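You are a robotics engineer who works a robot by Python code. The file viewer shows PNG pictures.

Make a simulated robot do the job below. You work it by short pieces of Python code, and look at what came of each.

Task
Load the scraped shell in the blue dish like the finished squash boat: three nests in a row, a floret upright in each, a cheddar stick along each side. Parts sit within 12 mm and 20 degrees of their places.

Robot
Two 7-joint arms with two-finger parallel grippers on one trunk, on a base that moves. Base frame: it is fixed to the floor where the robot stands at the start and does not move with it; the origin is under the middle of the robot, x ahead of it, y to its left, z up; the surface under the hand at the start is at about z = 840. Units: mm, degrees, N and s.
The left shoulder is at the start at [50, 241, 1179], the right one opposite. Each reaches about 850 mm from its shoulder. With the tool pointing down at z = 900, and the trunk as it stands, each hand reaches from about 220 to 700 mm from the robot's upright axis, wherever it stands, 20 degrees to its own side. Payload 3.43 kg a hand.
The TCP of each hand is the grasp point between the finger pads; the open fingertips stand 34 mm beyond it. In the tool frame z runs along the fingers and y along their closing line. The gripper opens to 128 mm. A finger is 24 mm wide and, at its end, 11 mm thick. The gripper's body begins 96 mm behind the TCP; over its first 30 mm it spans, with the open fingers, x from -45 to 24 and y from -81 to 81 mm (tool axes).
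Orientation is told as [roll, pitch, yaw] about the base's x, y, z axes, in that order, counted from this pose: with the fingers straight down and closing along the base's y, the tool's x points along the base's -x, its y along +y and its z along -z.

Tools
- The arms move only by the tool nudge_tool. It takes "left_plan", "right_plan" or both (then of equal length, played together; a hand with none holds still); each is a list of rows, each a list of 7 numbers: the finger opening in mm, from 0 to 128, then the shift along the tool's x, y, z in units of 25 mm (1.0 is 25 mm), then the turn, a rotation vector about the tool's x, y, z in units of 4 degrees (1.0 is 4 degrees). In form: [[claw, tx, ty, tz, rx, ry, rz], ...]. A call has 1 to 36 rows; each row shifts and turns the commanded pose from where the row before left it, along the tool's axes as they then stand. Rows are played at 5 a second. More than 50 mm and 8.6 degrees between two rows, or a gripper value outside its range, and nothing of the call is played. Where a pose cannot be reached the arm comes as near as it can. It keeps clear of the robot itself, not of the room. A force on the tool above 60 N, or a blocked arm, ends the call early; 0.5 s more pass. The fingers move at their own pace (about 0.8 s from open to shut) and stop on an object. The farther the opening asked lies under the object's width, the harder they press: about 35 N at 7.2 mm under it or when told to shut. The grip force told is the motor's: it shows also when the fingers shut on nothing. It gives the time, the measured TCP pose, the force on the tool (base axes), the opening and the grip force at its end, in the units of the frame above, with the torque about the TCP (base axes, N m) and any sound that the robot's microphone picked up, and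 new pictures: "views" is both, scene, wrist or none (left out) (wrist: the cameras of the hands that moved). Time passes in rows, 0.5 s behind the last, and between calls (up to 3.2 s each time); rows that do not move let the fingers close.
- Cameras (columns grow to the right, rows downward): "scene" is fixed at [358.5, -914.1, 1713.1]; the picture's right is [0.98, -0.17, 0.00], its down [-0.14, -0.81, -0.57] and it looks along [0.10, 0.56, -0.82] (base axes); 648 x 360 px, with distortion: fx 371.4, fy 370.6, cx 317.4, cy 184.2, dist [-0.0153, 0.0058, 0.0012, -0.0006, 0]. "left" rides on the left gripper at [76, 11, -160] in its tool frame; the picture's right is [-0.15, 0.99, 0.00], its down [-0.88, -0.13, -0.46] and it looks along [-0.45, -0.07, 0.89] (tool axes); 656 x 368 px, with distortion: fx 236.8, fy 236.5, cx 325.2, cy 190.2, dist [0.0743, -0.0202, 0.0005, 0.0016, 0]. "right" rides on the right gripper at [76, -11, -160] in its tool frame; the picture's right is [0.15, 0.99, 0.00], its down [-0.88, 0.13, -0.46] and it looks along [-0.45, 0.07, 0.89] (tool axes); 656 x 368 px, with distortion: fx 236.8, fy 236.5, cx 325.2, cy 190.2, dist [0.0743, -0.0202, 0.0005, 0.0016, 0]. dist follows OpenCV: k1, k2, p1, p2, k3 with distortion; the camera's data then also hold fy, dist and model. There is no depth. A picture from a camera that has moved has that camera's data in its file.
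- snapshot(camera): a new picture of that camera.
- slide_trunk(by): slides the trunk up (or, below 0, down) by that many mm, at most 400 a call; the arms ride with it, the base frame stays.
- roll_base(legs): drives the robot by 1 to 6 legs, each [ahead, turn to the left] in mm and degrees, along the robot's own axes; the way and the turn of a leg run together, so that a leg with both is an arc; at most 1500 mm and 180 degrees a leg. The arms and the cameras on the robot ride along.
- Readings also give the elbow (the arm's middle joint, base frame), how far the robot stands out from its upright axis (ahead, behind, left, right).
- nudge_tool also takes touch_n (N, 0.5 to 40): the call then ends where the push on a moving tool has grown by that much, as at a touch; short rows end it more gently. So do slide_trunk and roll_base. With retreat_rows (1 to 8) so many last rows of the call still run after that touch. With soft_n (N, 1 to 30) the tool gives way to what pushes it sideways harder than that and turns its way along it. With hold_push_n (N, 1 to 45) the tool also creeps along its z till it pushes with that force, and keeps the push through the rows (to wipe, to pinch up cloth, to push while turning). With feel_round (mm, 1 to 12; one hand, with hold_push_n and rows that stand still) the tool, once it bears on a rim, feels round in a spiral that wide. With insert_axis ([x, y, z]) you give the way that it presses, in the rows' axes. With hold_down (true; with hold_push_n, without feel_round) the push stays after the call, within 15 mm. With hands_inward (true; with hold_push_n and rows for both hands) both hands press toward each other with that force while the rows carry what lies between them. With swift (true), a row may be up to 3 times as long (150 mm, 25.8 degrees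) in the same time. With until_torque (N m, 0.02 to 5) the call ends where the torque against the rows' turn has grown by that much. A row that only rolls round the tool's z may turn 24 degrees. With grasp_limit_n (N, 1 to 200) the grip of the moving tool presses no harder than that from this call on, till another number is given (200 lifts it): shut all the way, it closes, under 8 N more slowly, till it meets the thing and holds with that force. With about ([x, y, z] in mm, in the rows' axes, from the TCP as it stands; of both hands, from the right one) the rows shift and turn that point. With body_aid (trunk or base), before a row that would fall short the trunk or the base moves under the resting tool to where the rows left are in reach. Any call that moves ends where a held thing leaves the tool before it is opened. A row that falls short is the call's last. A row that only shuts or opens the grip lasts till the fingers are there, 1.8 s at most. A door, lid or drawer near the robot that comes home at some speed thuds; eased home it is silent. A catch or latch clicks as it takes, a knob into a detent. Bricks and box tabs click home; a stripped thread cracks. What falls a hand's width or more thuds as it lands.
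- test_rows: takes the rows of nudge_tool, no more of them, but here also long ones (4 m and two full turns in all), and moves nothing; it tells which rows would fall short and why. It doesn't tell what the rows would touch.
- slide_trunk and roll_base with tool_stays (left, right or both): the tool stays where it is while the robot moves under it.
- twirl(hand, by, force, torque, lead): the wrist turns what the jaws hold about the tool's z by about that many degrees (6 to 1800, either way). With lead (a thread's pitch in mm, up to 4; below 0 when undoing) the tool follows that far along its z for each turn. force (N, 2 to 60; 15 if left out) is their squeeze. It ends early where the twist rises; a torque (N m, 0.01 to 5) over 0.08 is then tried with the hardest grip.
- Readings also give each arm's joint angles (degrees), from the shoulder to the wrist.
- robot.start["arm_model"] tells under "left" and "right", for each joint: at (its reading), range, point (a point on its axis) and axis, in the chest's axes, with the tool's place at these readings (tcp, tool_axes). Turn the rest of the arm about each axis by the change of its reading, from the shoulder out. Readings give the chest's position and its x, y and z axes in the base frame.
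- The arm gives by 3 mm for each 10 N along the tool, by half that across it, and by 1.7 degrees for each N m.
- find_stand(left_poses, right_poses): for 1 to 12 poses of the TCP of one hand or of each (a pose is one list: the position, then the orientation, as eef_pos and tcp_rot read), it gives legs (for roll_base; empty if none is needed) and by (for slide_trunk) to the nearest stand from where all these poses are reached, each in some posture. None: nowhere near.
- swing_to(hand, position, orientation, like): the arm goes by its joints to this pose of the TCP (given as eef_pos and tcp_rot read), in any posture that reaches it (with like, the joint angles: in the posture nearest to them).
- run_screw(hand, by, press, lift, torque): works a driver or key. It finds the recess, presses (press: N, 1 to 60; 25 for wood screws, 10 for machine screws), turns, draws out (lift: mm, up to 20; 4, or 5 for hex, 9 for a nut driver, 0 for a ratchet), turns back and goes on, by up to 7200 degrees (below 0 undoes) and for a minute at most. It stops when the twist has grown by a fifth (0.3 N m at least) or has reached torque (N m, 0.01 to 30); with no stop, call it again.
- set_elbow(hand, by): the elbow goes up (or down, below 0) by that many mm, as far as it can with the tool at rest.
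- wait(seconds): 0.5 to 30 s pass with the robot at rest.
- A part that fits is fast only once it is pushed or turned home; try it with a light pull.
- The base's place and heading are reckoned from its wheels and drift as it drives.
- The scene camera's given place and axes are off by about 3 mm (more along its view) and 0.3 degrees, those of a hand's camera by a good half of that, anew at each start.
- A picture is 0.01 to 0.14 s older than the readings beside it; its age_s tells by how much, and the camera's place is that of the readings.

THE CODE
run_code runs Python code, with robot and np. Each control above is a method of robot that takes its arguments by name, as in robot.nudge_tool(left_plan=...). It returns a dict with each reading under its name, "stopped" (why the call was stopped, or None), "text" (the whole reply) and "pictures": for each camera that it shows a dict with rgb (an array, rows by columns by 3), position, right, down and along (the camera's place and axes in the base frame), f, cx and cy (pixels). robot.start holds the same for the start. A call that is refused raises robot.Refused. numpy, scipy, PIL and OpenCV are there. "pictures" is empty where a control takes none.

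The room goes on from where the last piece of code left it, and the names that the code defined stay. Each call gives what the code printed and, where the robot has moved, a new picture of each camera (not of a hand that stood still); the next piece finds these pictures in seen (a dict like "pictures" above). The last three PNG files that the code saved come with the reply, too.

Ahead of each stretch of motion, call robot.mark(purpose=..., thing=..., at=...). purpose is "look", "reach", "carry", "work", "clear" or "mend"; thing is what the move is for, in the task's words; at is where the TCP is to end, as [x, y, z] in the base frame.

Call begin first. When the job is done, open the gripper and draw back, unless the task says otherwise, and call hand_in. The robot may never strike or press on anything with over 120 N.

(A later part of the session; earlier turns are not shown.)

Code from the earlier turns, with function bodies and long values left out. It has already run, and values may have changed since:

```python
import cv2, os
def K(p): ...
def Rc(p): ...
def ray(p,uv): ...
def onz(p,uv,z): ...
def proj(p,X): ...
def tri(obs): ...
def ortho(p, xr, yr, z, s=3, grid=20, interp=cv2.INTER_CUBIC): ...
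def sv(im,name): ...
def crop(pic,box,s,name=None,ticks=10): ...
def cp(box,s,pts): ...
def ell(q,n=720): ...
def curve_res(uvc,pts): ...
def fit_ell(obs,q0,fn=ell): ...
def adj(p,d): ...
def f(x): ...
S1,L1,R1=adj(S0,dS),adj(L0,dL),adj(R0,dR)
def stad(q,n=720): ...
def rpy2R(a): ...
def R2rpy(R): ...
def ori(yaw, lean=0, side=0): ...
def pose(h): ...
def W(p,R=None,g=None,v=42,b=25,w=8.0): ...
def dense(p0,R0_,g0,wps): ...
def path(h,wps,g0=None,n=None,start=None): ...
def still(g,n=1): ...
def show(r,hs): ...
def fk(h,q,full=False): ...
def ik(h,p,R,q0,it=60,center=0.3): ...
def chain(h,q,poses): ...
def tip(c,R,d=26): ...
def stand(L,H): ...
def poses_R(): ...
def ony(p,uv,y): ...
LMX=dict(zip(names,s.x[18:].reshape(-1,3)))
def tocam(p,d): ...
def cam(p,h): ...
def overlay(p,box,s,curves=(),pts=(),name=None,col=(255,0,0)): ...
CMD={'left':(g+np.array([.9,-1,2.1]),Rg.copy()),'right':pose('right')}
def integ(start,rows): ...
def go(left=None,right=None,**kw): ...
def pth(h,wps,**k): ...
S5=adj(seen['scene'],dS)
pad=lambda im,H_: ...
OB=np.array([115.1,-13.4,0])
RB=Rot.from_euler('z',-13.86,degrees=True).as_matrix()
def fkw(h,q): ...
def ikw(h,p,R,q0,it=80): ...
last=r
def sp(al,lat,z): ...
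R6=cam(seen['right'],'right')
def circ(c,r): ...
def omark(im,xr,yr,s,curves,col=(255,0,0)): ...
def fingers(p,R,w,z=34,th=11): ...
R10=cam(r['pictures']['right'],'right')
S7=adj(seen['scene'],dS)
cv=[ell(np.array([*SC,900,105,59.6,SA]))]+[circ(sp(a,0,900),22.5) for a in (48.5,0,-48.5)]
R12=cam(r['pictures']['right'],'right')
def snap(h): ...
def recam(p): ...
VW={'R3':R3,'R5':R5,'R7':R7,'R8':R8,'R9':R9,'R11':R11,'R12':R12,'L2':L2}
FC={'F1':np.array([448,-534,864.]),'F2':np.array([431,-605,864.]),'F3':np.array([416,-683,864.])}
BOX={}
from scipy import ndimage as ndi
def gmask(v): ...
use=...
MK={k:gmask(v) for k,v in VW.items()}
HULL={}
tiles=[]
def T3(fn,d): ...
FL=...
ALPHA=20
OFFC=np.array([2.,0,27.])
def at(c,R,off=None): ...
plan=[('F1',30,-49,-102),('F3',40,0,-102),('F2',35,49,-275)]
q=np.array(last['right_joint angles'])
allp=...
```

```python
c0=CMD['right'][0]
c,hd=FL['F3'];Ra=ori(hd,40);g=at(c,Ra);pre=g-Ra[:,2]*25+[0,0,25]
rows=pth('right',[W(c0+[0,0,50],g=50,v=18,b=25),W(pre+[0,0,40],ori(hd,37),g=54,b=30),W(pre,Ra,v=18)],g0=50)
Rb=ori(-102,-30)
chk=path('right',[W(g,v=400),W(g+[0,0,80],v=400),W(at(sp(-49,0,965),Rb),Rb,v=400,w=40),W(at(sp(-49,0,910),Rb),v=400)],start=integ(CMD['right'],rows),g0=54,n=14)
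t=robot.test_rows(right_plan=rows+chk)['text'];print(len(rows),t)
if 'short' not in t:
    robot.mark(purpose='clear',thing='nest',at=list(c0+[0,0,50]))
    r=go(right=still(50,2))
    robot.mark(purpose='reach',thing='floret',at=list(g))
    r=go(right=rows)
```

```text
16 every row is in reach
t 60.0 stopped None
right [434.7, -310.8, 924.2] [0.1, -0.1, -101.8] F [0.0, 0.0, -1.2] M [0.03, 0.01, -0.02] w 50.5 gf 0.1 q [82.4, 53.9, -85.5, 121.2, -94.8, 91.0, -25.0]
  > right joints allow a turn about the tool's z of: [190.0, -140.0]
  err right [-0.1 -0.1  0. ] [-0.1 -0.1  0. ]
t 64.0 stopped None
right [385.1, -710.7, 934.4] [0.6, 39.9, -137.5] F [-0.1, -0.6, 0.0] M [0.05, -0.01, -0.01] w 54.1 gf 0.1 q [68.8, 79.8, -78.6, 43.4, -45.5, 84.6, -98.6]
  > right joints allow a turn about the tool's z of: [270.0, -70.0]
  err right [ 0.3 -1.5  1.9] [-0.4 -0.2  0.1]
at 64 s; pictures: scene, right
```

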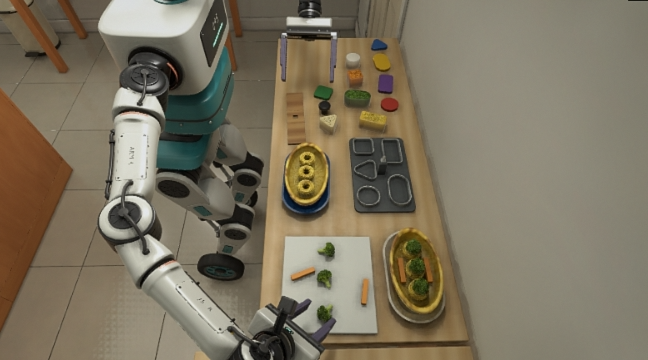

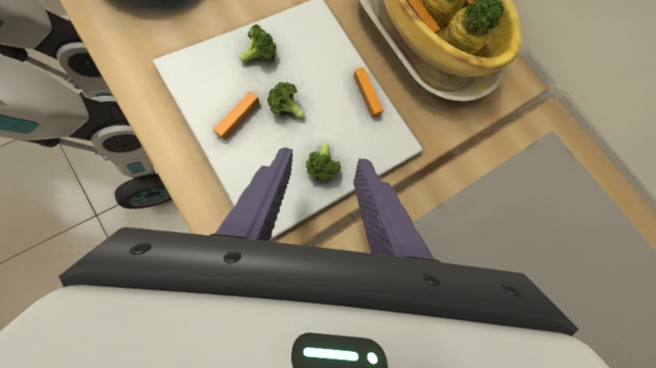

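```python
R15=snap('right');print(R15['tcp'][0],CMD['right'][0]);S8=snap('scene')
def flmodel(c,a):
    a=np.array(a,float);a/=np.linalg.norm(a);u=np.cross(a,[0.3,0.1,1]) if abs(a[2])<.9 else np.cross(a,[1,0,0]);u/=np.linalg.norm(u);v=np.cross(a,u);t=np.linspace(0,2*np.pi,60)
    ring=lambda s,r:c+a*s+r*(np.outer(np.cos(t),u)+np.outer(np.sin(t),v))
    return [ring(-1,18),ring(7,12),ring(-25.5,4.5),ring(-30,4.2)]
def axis(hd,al): return np.array([np.cos(np.radians(hd))*np.cos(np.radians(al)),np.sin(np.radians(hd))*np.cos(np.radians(al)),np.sin(np.radians(al))])
a=overlay(R15,(285,125,365,205),10,flmodel(c,axis(hd,20)),[c])
xr,yr=(380,460),(-725,-645)
b=omark(ortho(R15,xr,yr,869,10),xr,yr,10,[])
sv(np.hstack([a,b]),'a.png')
xr,yr=(360,510),(-430,-190)
L9=snap('left')
sv(np.hstack([omark(ortho(p,xr,yr,901,4),xr,yr,4,cv) for p in (S8,L9)]),'b.png')
```

```text
[ 386.1646877  -712.25443994  933.66088406] [ 384.8218532  -709.19082844  932.54873582]
at 64 s; pictures: a.png, b.png
```

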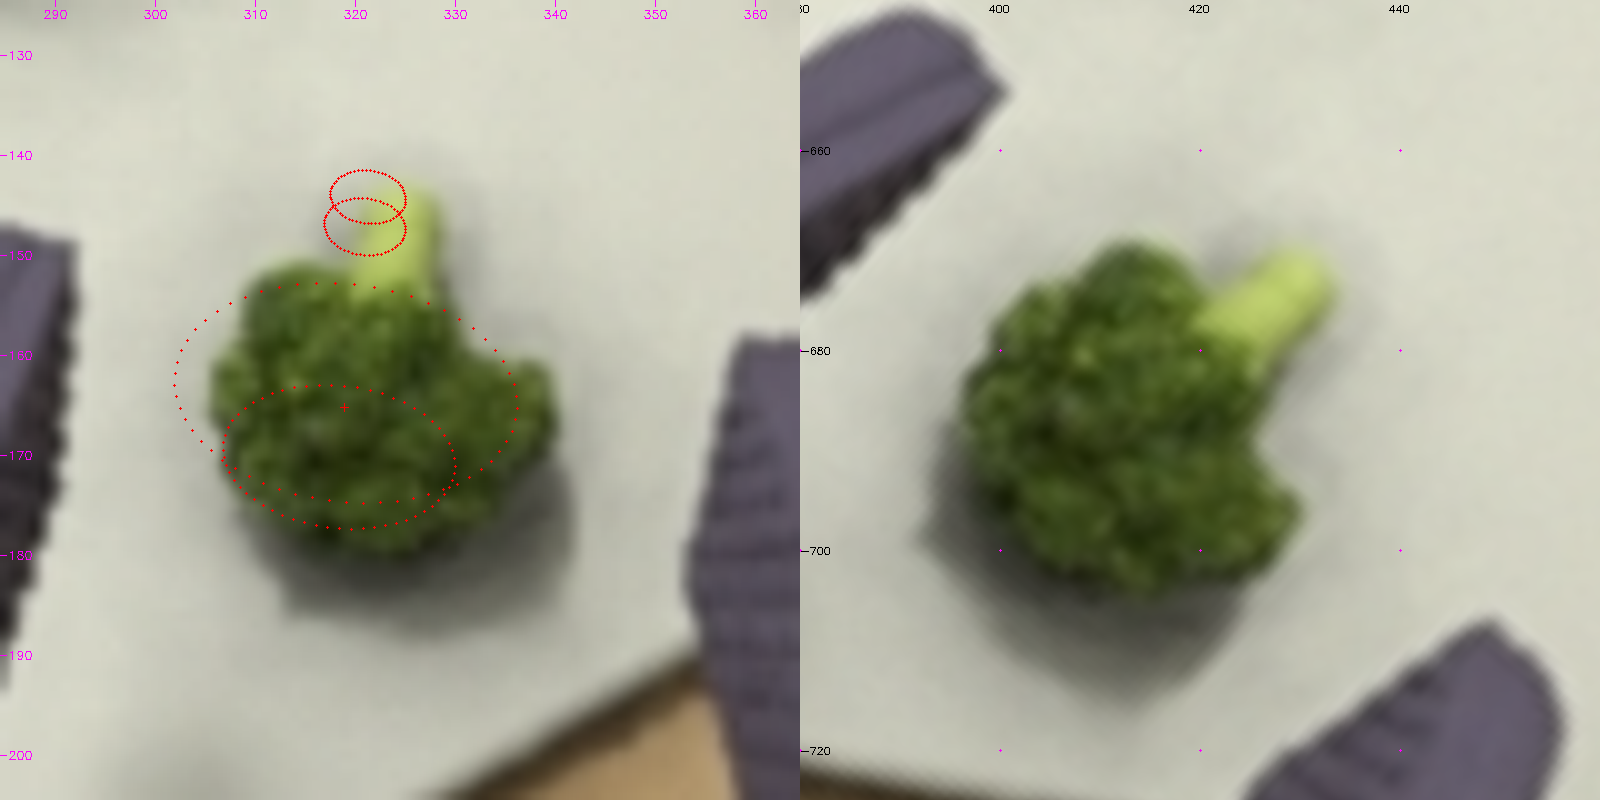

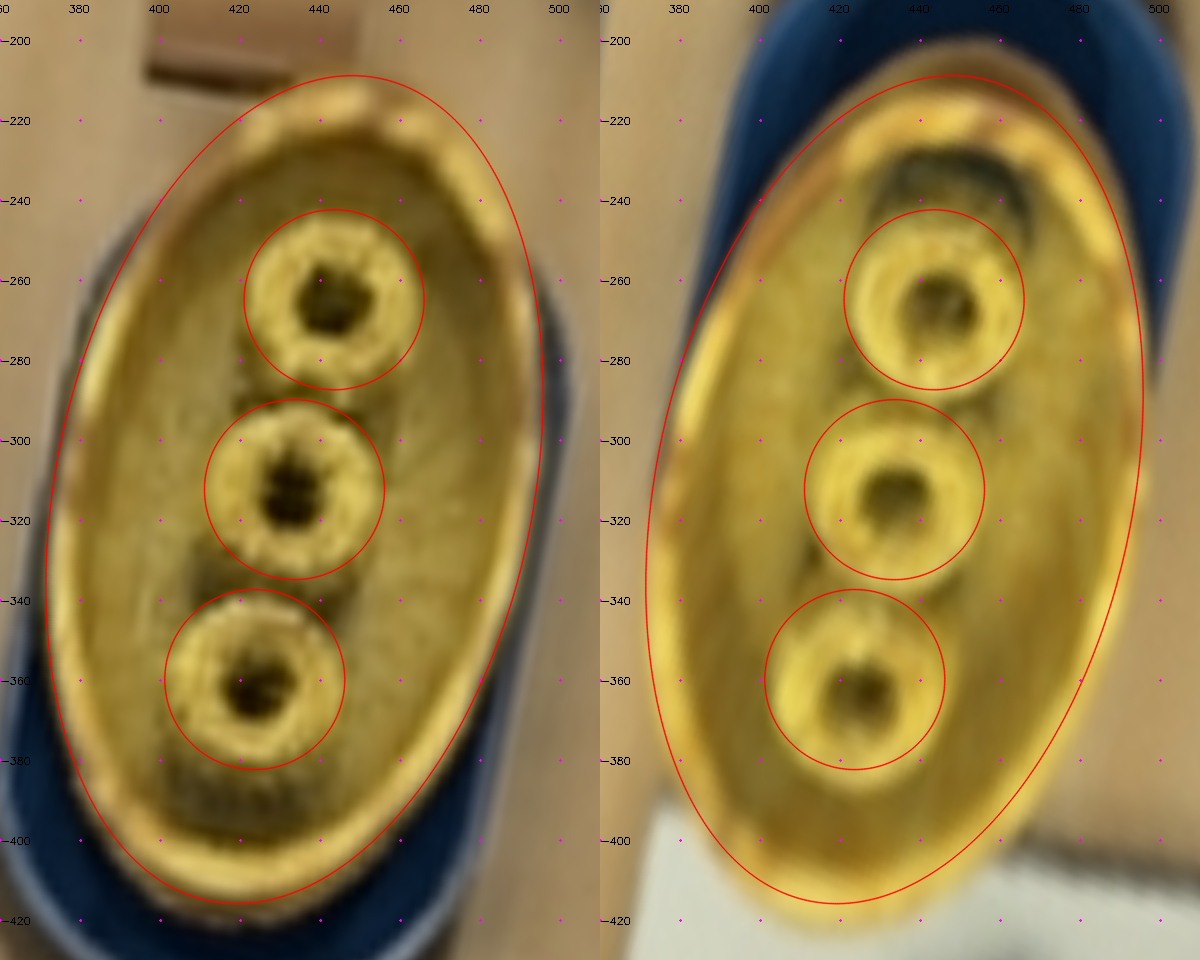

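```python
OFFC=np.array([0.5,0,25.])
c=np.array([412.9,-688.0,869.]);err=R15['tcp'][0]-CMD['right'][0]
g=at(c,Ra)-err*np.array([.7,.7,0])
r=go(right=pth('right',[W(g-Ra[:,2]*14,v=11,b=8),W(g,v=7)]))
R16=snap('right')
r=go(right=still(20,1),grasp_limit_n=9)
R17=snap('right')
sv(np.hstack([overlay(v,(275,120,375,220),8,flmodel(c,axis(hd,20)),[c]) for v in (R16,R17)]),'a.png')
```

```text
t 65.7 stopped None
right [399.9, -698.5, 890.4] [0.6, 39.9, -137.5] F [1.0, 0.2, -0.4] M [-0.01, -0.02, -0.03] w 54.1 gf 0.1 q [60.5, 77.2, -75.2, 44.1, -43.4, 79.2, -100.1]
  > right joints allow a turn about the tool's z of: [270.0, -70.0]
  err right [ 0.2 -1.6  2.6] [-0.4 -0.2  0.1]
t 67.5 stopped None
right [399.7, -698.4, 890.6] [0.5, 40.0, -137.5] F [0.1, 1.0, 0.5] M [0.0, -0.01, 0.01] w 37.1 gf 9.2 q [60.5, 77.2, -75.2, 44.1, -43.4, 79.3, -100.0]
  > right joints allow a turn about the tool's z of: [270.0, -70.0]
  err right [-0.  -1.5  2.8] [-0.3 -0.3  0.2]
at 68 s; pictures: scene, right, a.png
```

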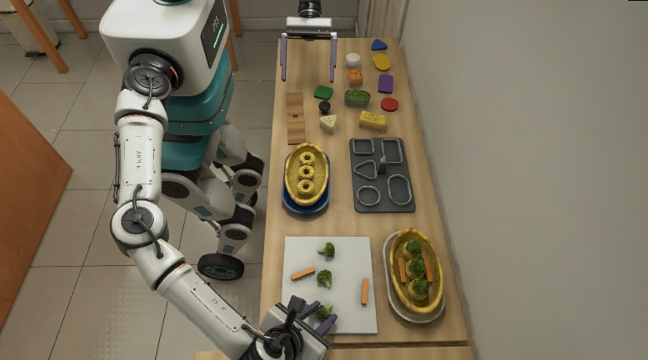

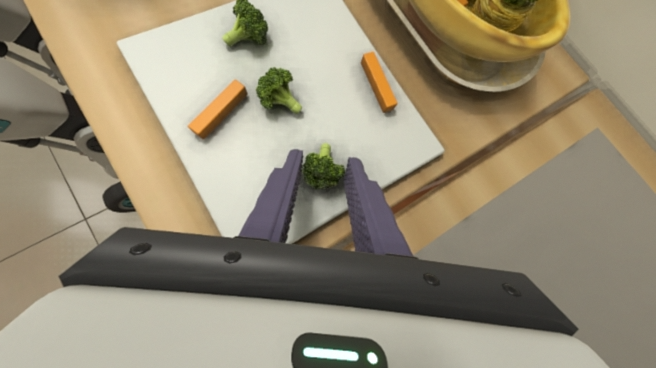

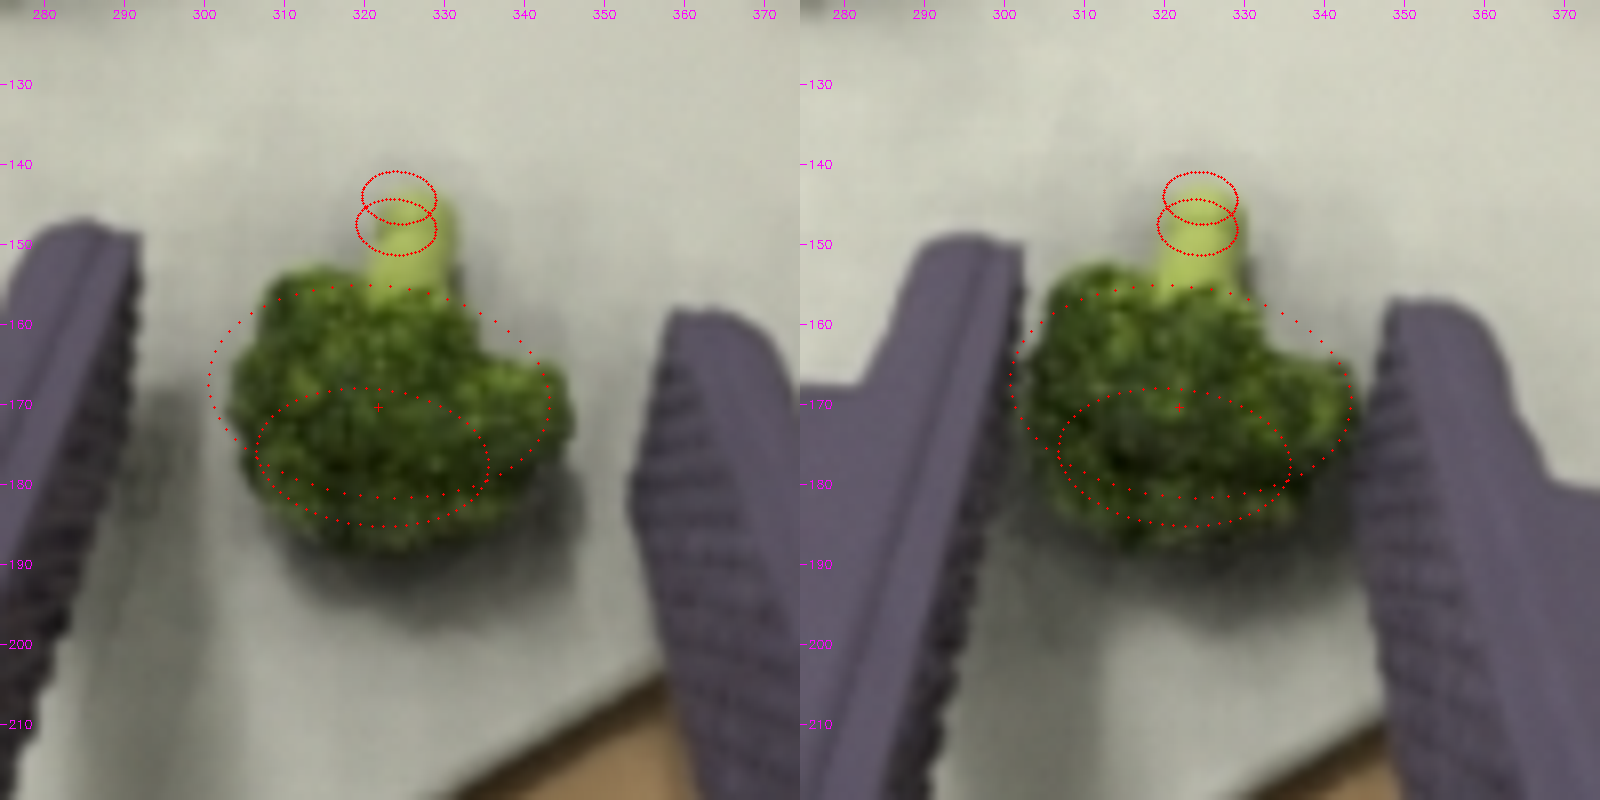

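```python
p,R=R17['tcp'];cT=R.T@(c+[-0.8,-0.8,0]-p);aT=R.T@axis(hd,20);print(cT,aT)
NE={-1:np.array([425.3,-359.5]),0:np.array([434.8,-311.3]),1:np.array([445.0,-263.7])}
Rb=ori(-102,-30);print('axis at place',Rb@aT)
tg=at([*NE[-1],946],Rb,cT)
c0=CMD['right'][0]
rows=pth('right',[W(c0+[0,0,45],v=20,b=25),W((c0+tg)/2+[0,0,65],ori(-120,5),b=80),W(tg+[0,0,22],Rb,b=20),W(tg,v=12)])
t=robot.test_rows(right_plan=rows)['text'];print(len(rows),t)
if 'short' not in t:
    robot.mark(purpose='carry',thing='floret',at=list(at([*NE[-1],913],Rb,cT)))
    r=go(right=rows)
```

```text
[-0.7750437  -1.78699503 24.55262669] [-0.49992032 -0.00114929 -0.86607064]
axis at place [-1.10512954e-03  3.28569236e-04  9.99999335e-01]
16 every row is in reach
t 71.3 stopped None
right [426.3, -348.7, 968.8] [0.3, -30.0, -101.8] F [0.1, -0.3, 0.1] M [0.01, -0.01, 0.02] w 37.1 gf 9.1 q [100.8, 38.5, -102.9, 118.5, -92.7, 109.8, -14.1]
  > right joints allow a turn about the tool's z of: [180.0, -150.0]
  err right [-3.4 -1.5  1.9] [-0.1 -0.3  0.3]
at 71 s; pictures: scene, right
```

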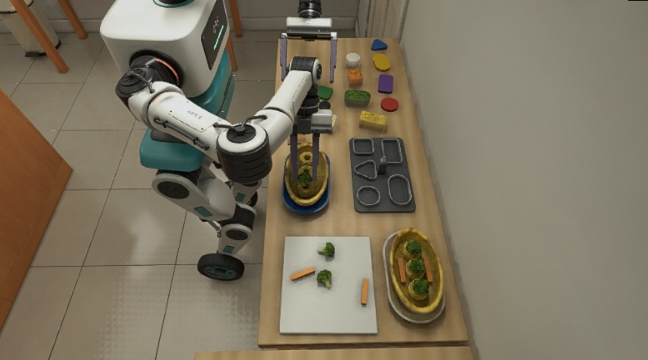

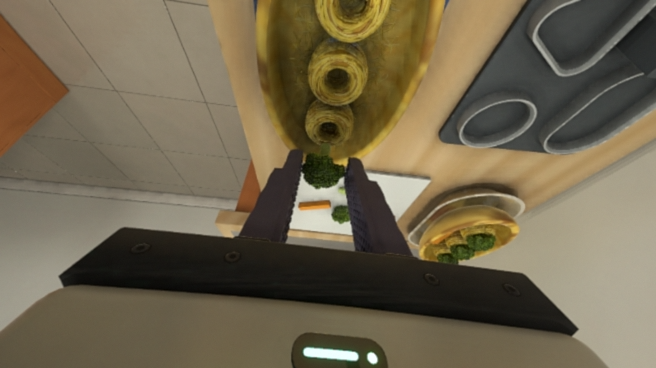

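```python
R18=snap('right');p,R=R18['tcp'];cw=p+R@cT;print(p,CMD['right'][0],'crown',cw,R@aT)
def bright(p,gam=0.65):
    q=dict(p);q['rgb']=(255*(p['rgb']/255.)**gam).astype(np.uint8);return q
a=overlay(bright(R18),(280,30,390,200),7,flmodel(cw,R@aT)+[circ([*NE[k],903],10) for k in NE],[cw,[cw[0],cw[1],903]])
xr,yr=(380,490),(-400,-230)
b=omark(ortho(bright(R18),xr,yr,903,7),xr,yr,7,[circ([*NE[k],903],10) for k in NE])
sv(np.hstack([a,b]),'a.png')
S9=snap('scene');L10=snap('left')
a=overlay(bright(S9),(280,150,335,210),12,flmodel(cw,R@aT),[])
b=overlay(bright(L10),(285,25,350,85),12,flmodel(cw,R@aT),[])
sv(np.hstack([a,b]),'b.png')
```

```text
[ 427.70811733 -348.12204954  968.61357546] [ 429.73988585 -347.20695068  966.87567659] crown [ 423.36968811 -360.40739889  947.71205053] [-0.00286228 -0.00115685  0.99999523]
at 71 s; pictures: a.png, b.png
```

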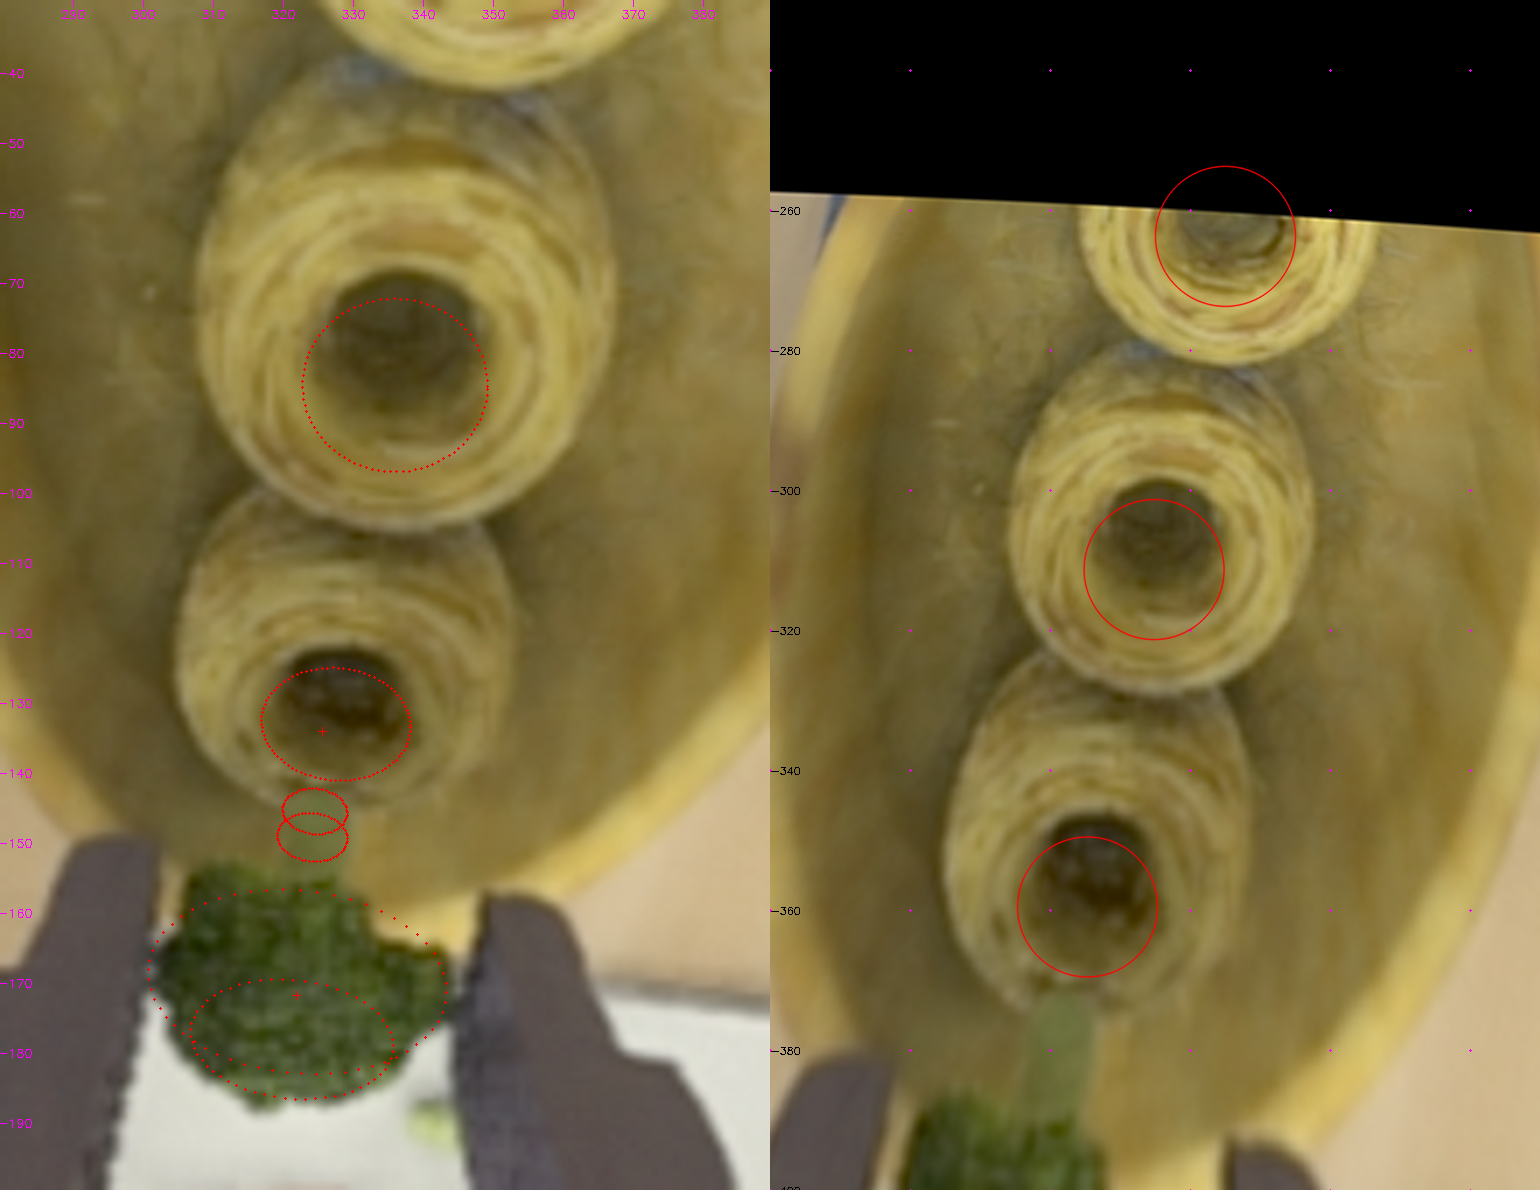

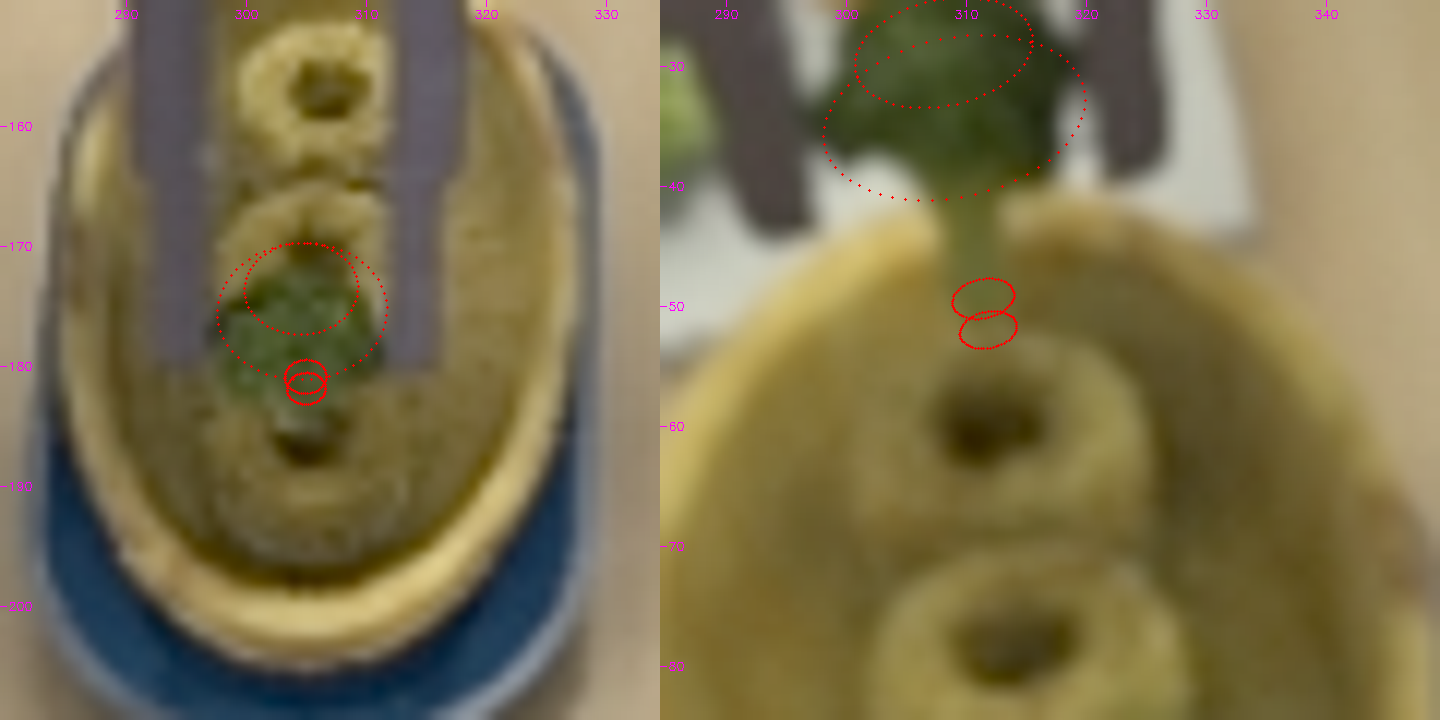

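```python
c0,Rc0=CMD['right'];end=c0+[1.5,2.6,0]
r=go(right=pth('right',[W(end+[0,0,-9],v=4,b=3),W(end+[0,0,-38],v=4)]),touch_n=2)
z=r['right_eef_pos'][2]
if r['stopped']:CMD['right']=(np.array([end[0],end[1],z]),Rc0)
R19=snap('right');p,R=R19['tcp'];cw=p+R@cT;print('crown',cw)
L10=snap('left')
a=overlay(bright(R19),(275,100,375,210),7,flmodel(cw,R@aT),[cw])
b=overlay(bright(L10),(285,35,345,90),14,[],[])
sv(np.hstack([a,b]),'a.png')
```

```text
t 73.9 stopped stopped in row 10 (right hand): the force on the tool changed by as much as was asked; the commanded pose now lies on the row's line, as far along as the tool got
right [429.7, -344.9, 937.2] [0.3, -30.0, -101.8] F [0.2, 0.3, 0.4] M [0.01, -0.02, 0.01] w 37.1 gf 9.1 q [106.5, 34.2, -116.4, 117.2, -91.9, 98.2, -12.4]
  > right joints allow a turn about the tool's z of: [180.0, -160.0]
  > stopped in row 10 (right hand): the force on the tool changed by as much as was asked; the commanded pose now lies on the row's line, as far along as the tool got
  err right [0. 0. 0.] [0. 0. 0.]
crown [ 427.73540408 -357.11557029  915.5414064 ]
at 74 s; pictures: scene, right, a.png
```

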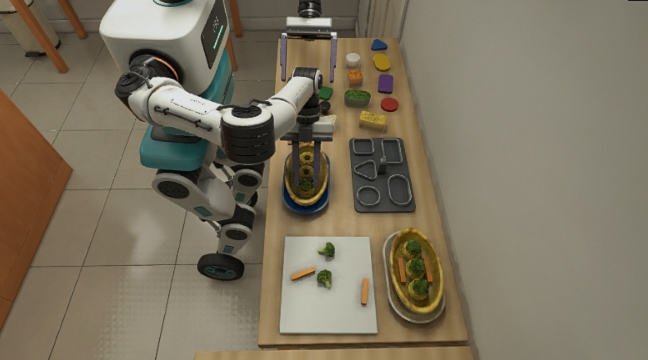

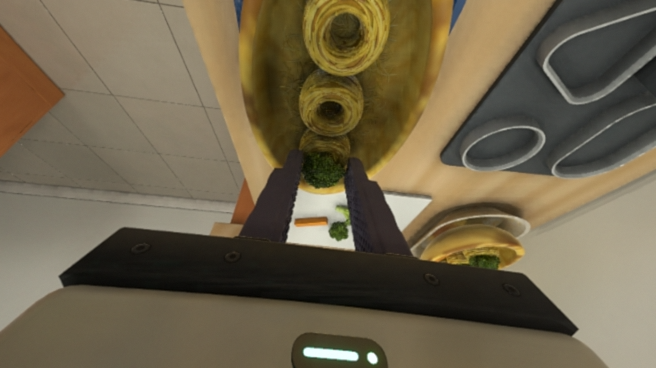

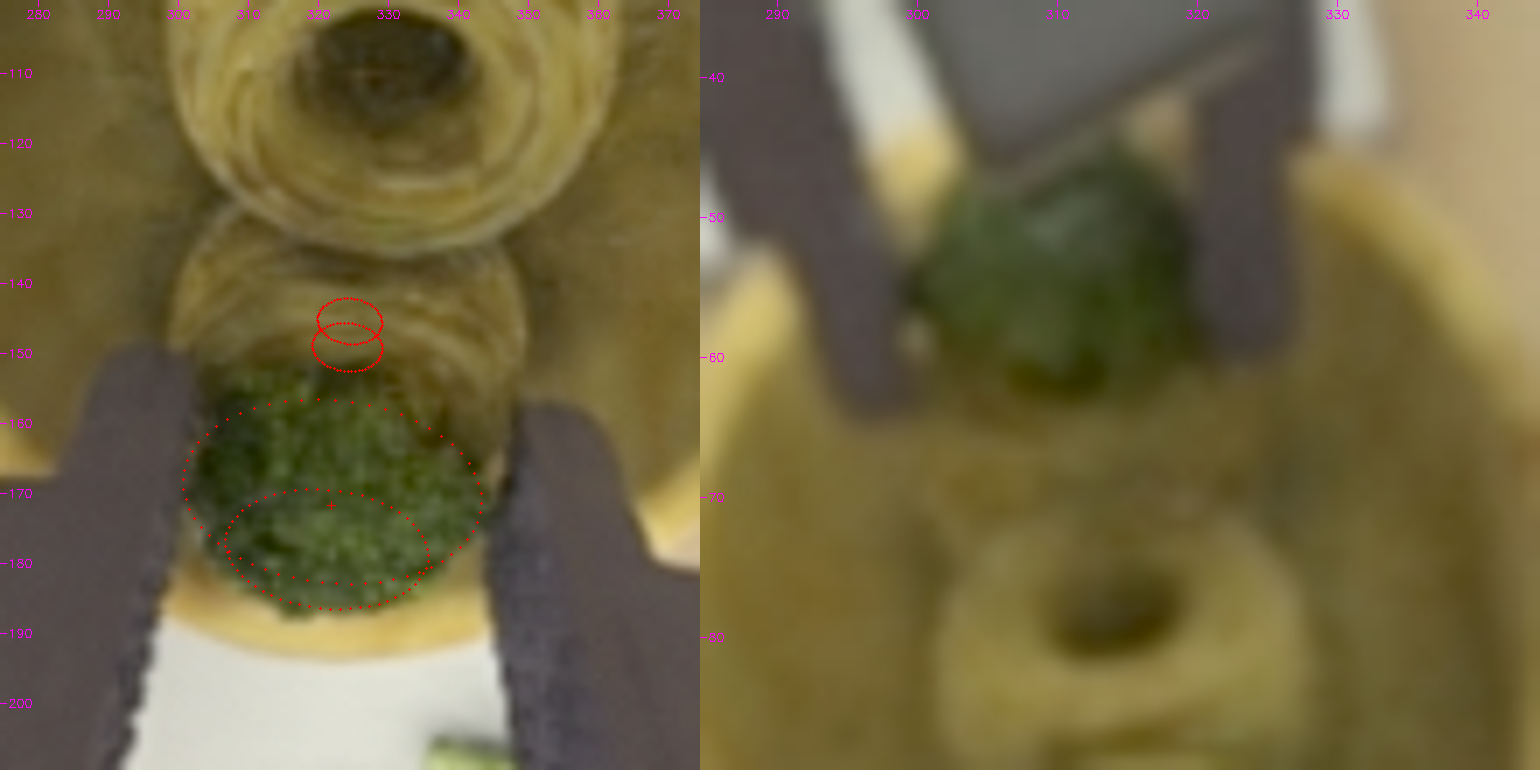

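```python
c0,Rc0=CMD['right']
c,hd=FL['F1'];Ra=ori(hd-180,-27);OF=np.array([-0.5,0,25.]);g=at(c,Ra,OF);pre=g-Ra[:,2]*25+[0,0,25]
rows=pth('right',[W(c0-Rc0[:,2]*20+[0,0,25],g=48,v=16,b=18),W(pre+[0,0,30],ori(hd-172,-22),g=54,b=20),W(pre,Ra,v=18)],g0=48)
Rb=ori(-102,43)
chk=path('right',[W(g,v=400),W(g+[0,0,40],v=400),W(at([*NE[1],975],Rb,OF),Rb,v=400,w=40),W(at([*NE[1],912],Rb,OF),v=400)],start=integ(CMD['right'],rows),g0=54,n=16)
t=robot.test_rows(right_plan=rows+chk)['text'];print(len(rows),t)
if 'short' not in t:
    robot.mark(purpose='clear',thing='floret',at=list(c0-Rc0[:,2]*20+[0,0,25]))
    r=go(right=still(48,2))
    robot.mark(purpose='reach',thing='floret',at=list(g))
    r=go(right=rows)
```

```text
16 every row is in reach
t 74.6 stopped None
right [429.7, -344.9, 937.2] [0.3, -30.0, -101.8] F [-0.5, -0.4, 0.0] M [0.01, 0.03, 0.03] w 48.0 gf 0.1 q [106.5, 34.2, -116.4, 117.2, -91.9, 98.2, -12.4]
  > right joints allow a turn about the tool's z of: [180.0, -160.0]
  err right [-1.5 -0.3  0. ] [-0.1 -0.3  0.3]
t 78.4 stopped None
right [478.9, -534.5, 937.0] [0.6, -26.8, 171.9] F [-0.1, 0.2, -0.9] M [0.01, 0.0, 0.0] w 56.1 gf 0.0 q [97.9, 42.1, -114.7, 54.7, -72.6, 104.6, 3.6]
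  > right joints allow a turn about the tool's z of: [170.0, -170.0]
  err right [ 1.7  2.2 -1.3] [-0.6 -0.1  0.2]
at 78 s; pictures: scene, right
```

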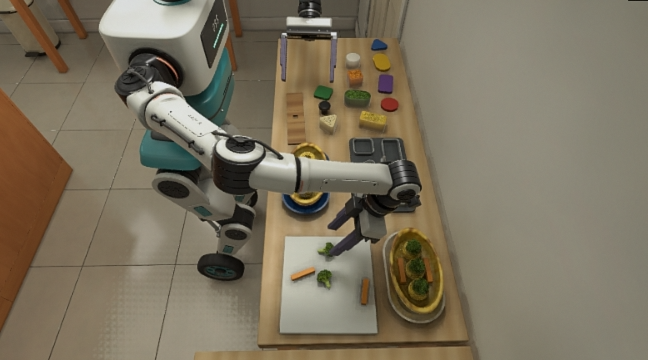

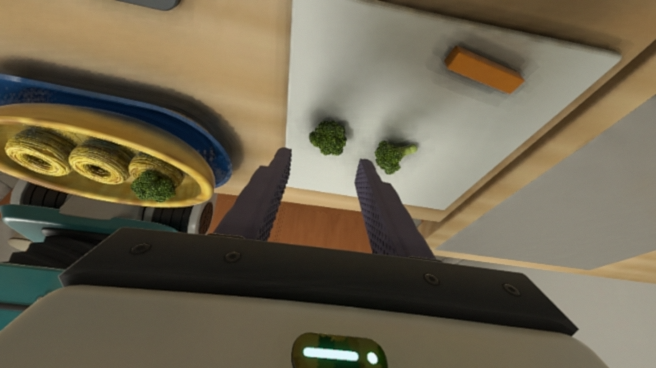

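```python
R20=snap('right');print(R20['tcp'][0],CMD['right'][0])
a=overlay(bright(R20),(290,100,430,185),10,flmodel(c,axis(hd,21))+flmodel(FL['F2'][0],axis(104,19)),[c]);sv(a,'a.png')
overlay(bright(R20),(0,110,230,220),7,flmodel(np.array([*NE[-1],912]),[0,0,1]),[],'b.png');
L11=snap('left');crop(bright(L11),(275,35,360,135),9,'c.png');
```

```text
[ 479.34810729 -536.16978574  937.49573325] [ 477.21978243 -536.72116535  938.32333096]
at 78 s; pictures: a.png, b.png, c.png
```

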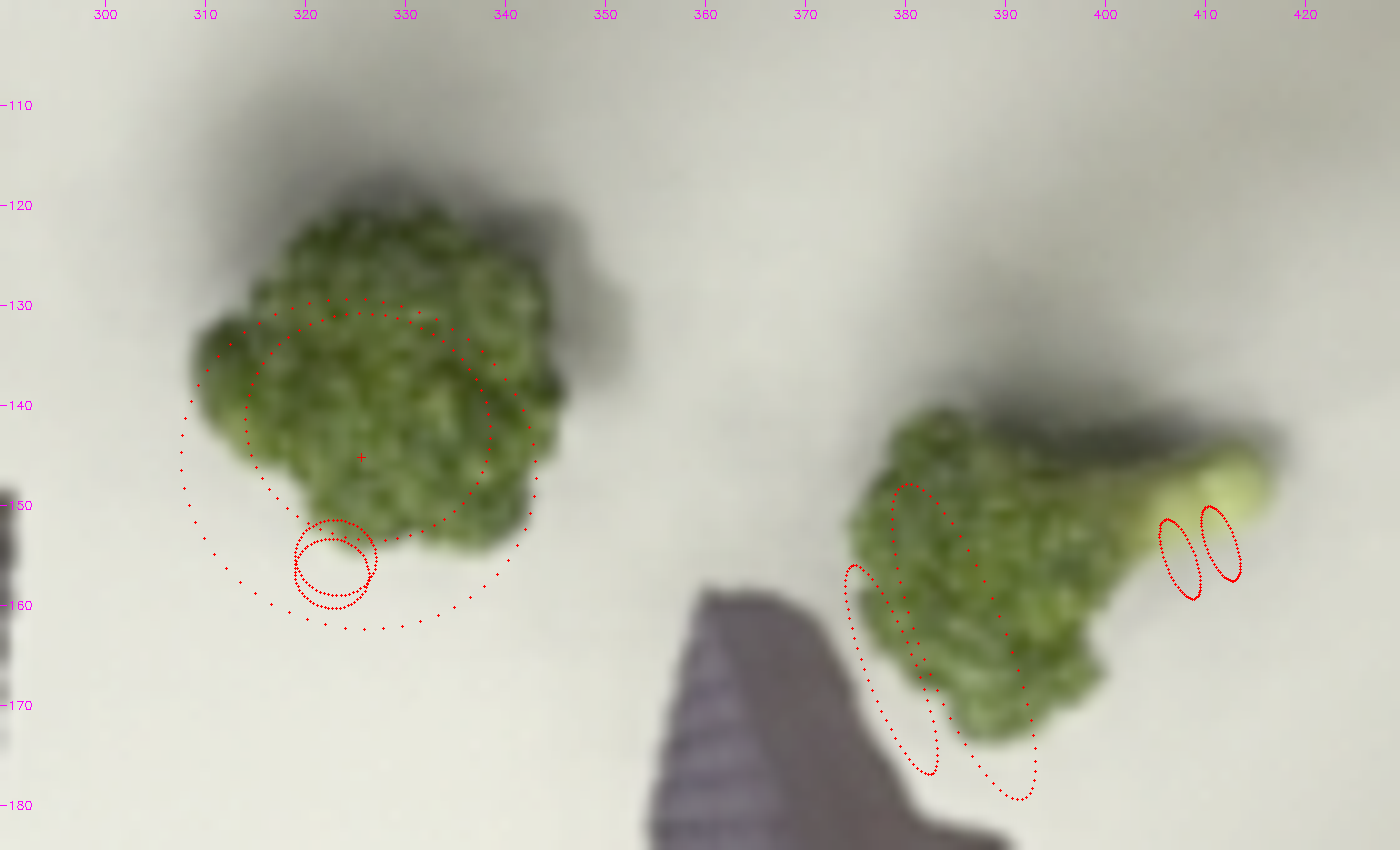

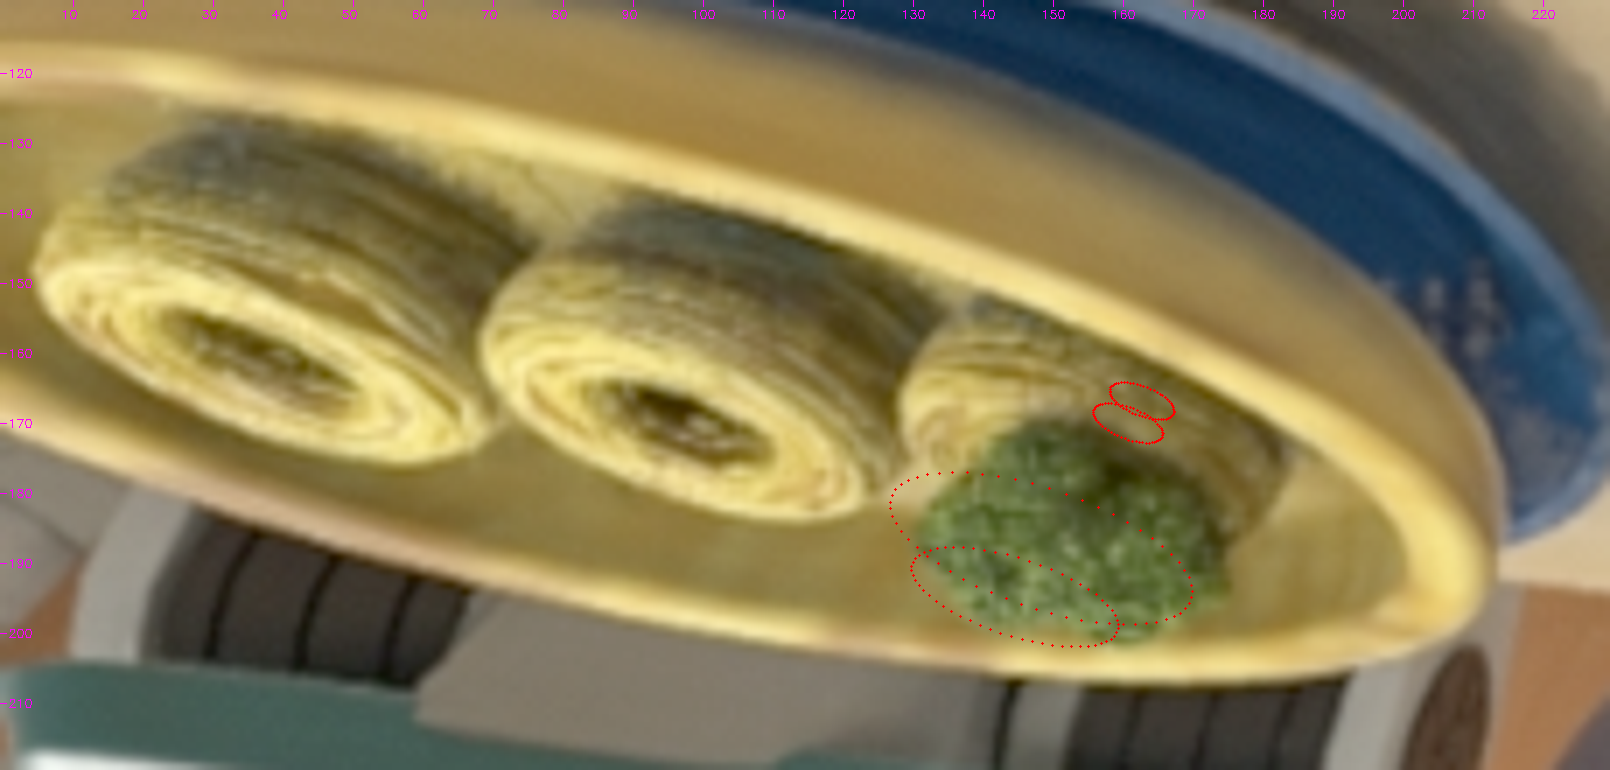

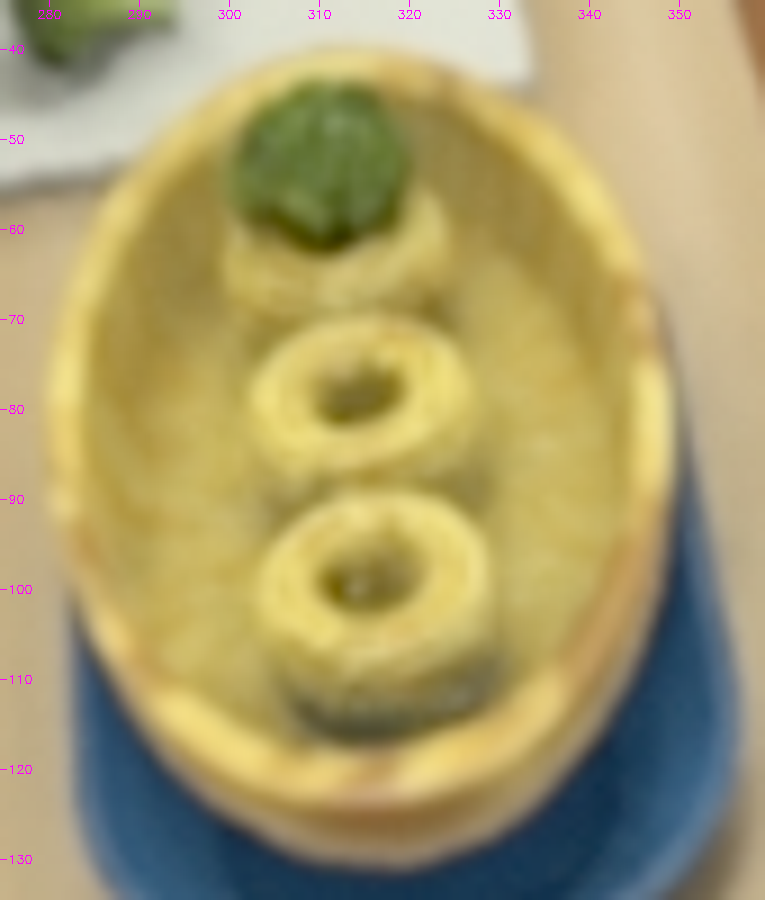

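```python
BC=[LMX['board_nf'],LMX['board_ff'],LMX['board_nn']+LMX['board_ff']-LMX['board_nf'],LMX['board_nn']]
def poly(pts,n=40):
    pts=list(pts)+[pts[0]];return np.vstack([np.linspace(pts[i],pts[i+1],n) for i in range(len(pts)-1)])
overlay(bright(R20),(275,0,640,225),4,[poly(BC)],BC,'a.png')
overlay(bright(R17),(105,0,460,250),4,[poly(BC)],BC,'b.png')
overlay(bright(R12),(225,0,580,260),4,[poly(BC)],BC,'c.png');
```

```text
at 78 s; pictures: a.png, b.png, c.png
```

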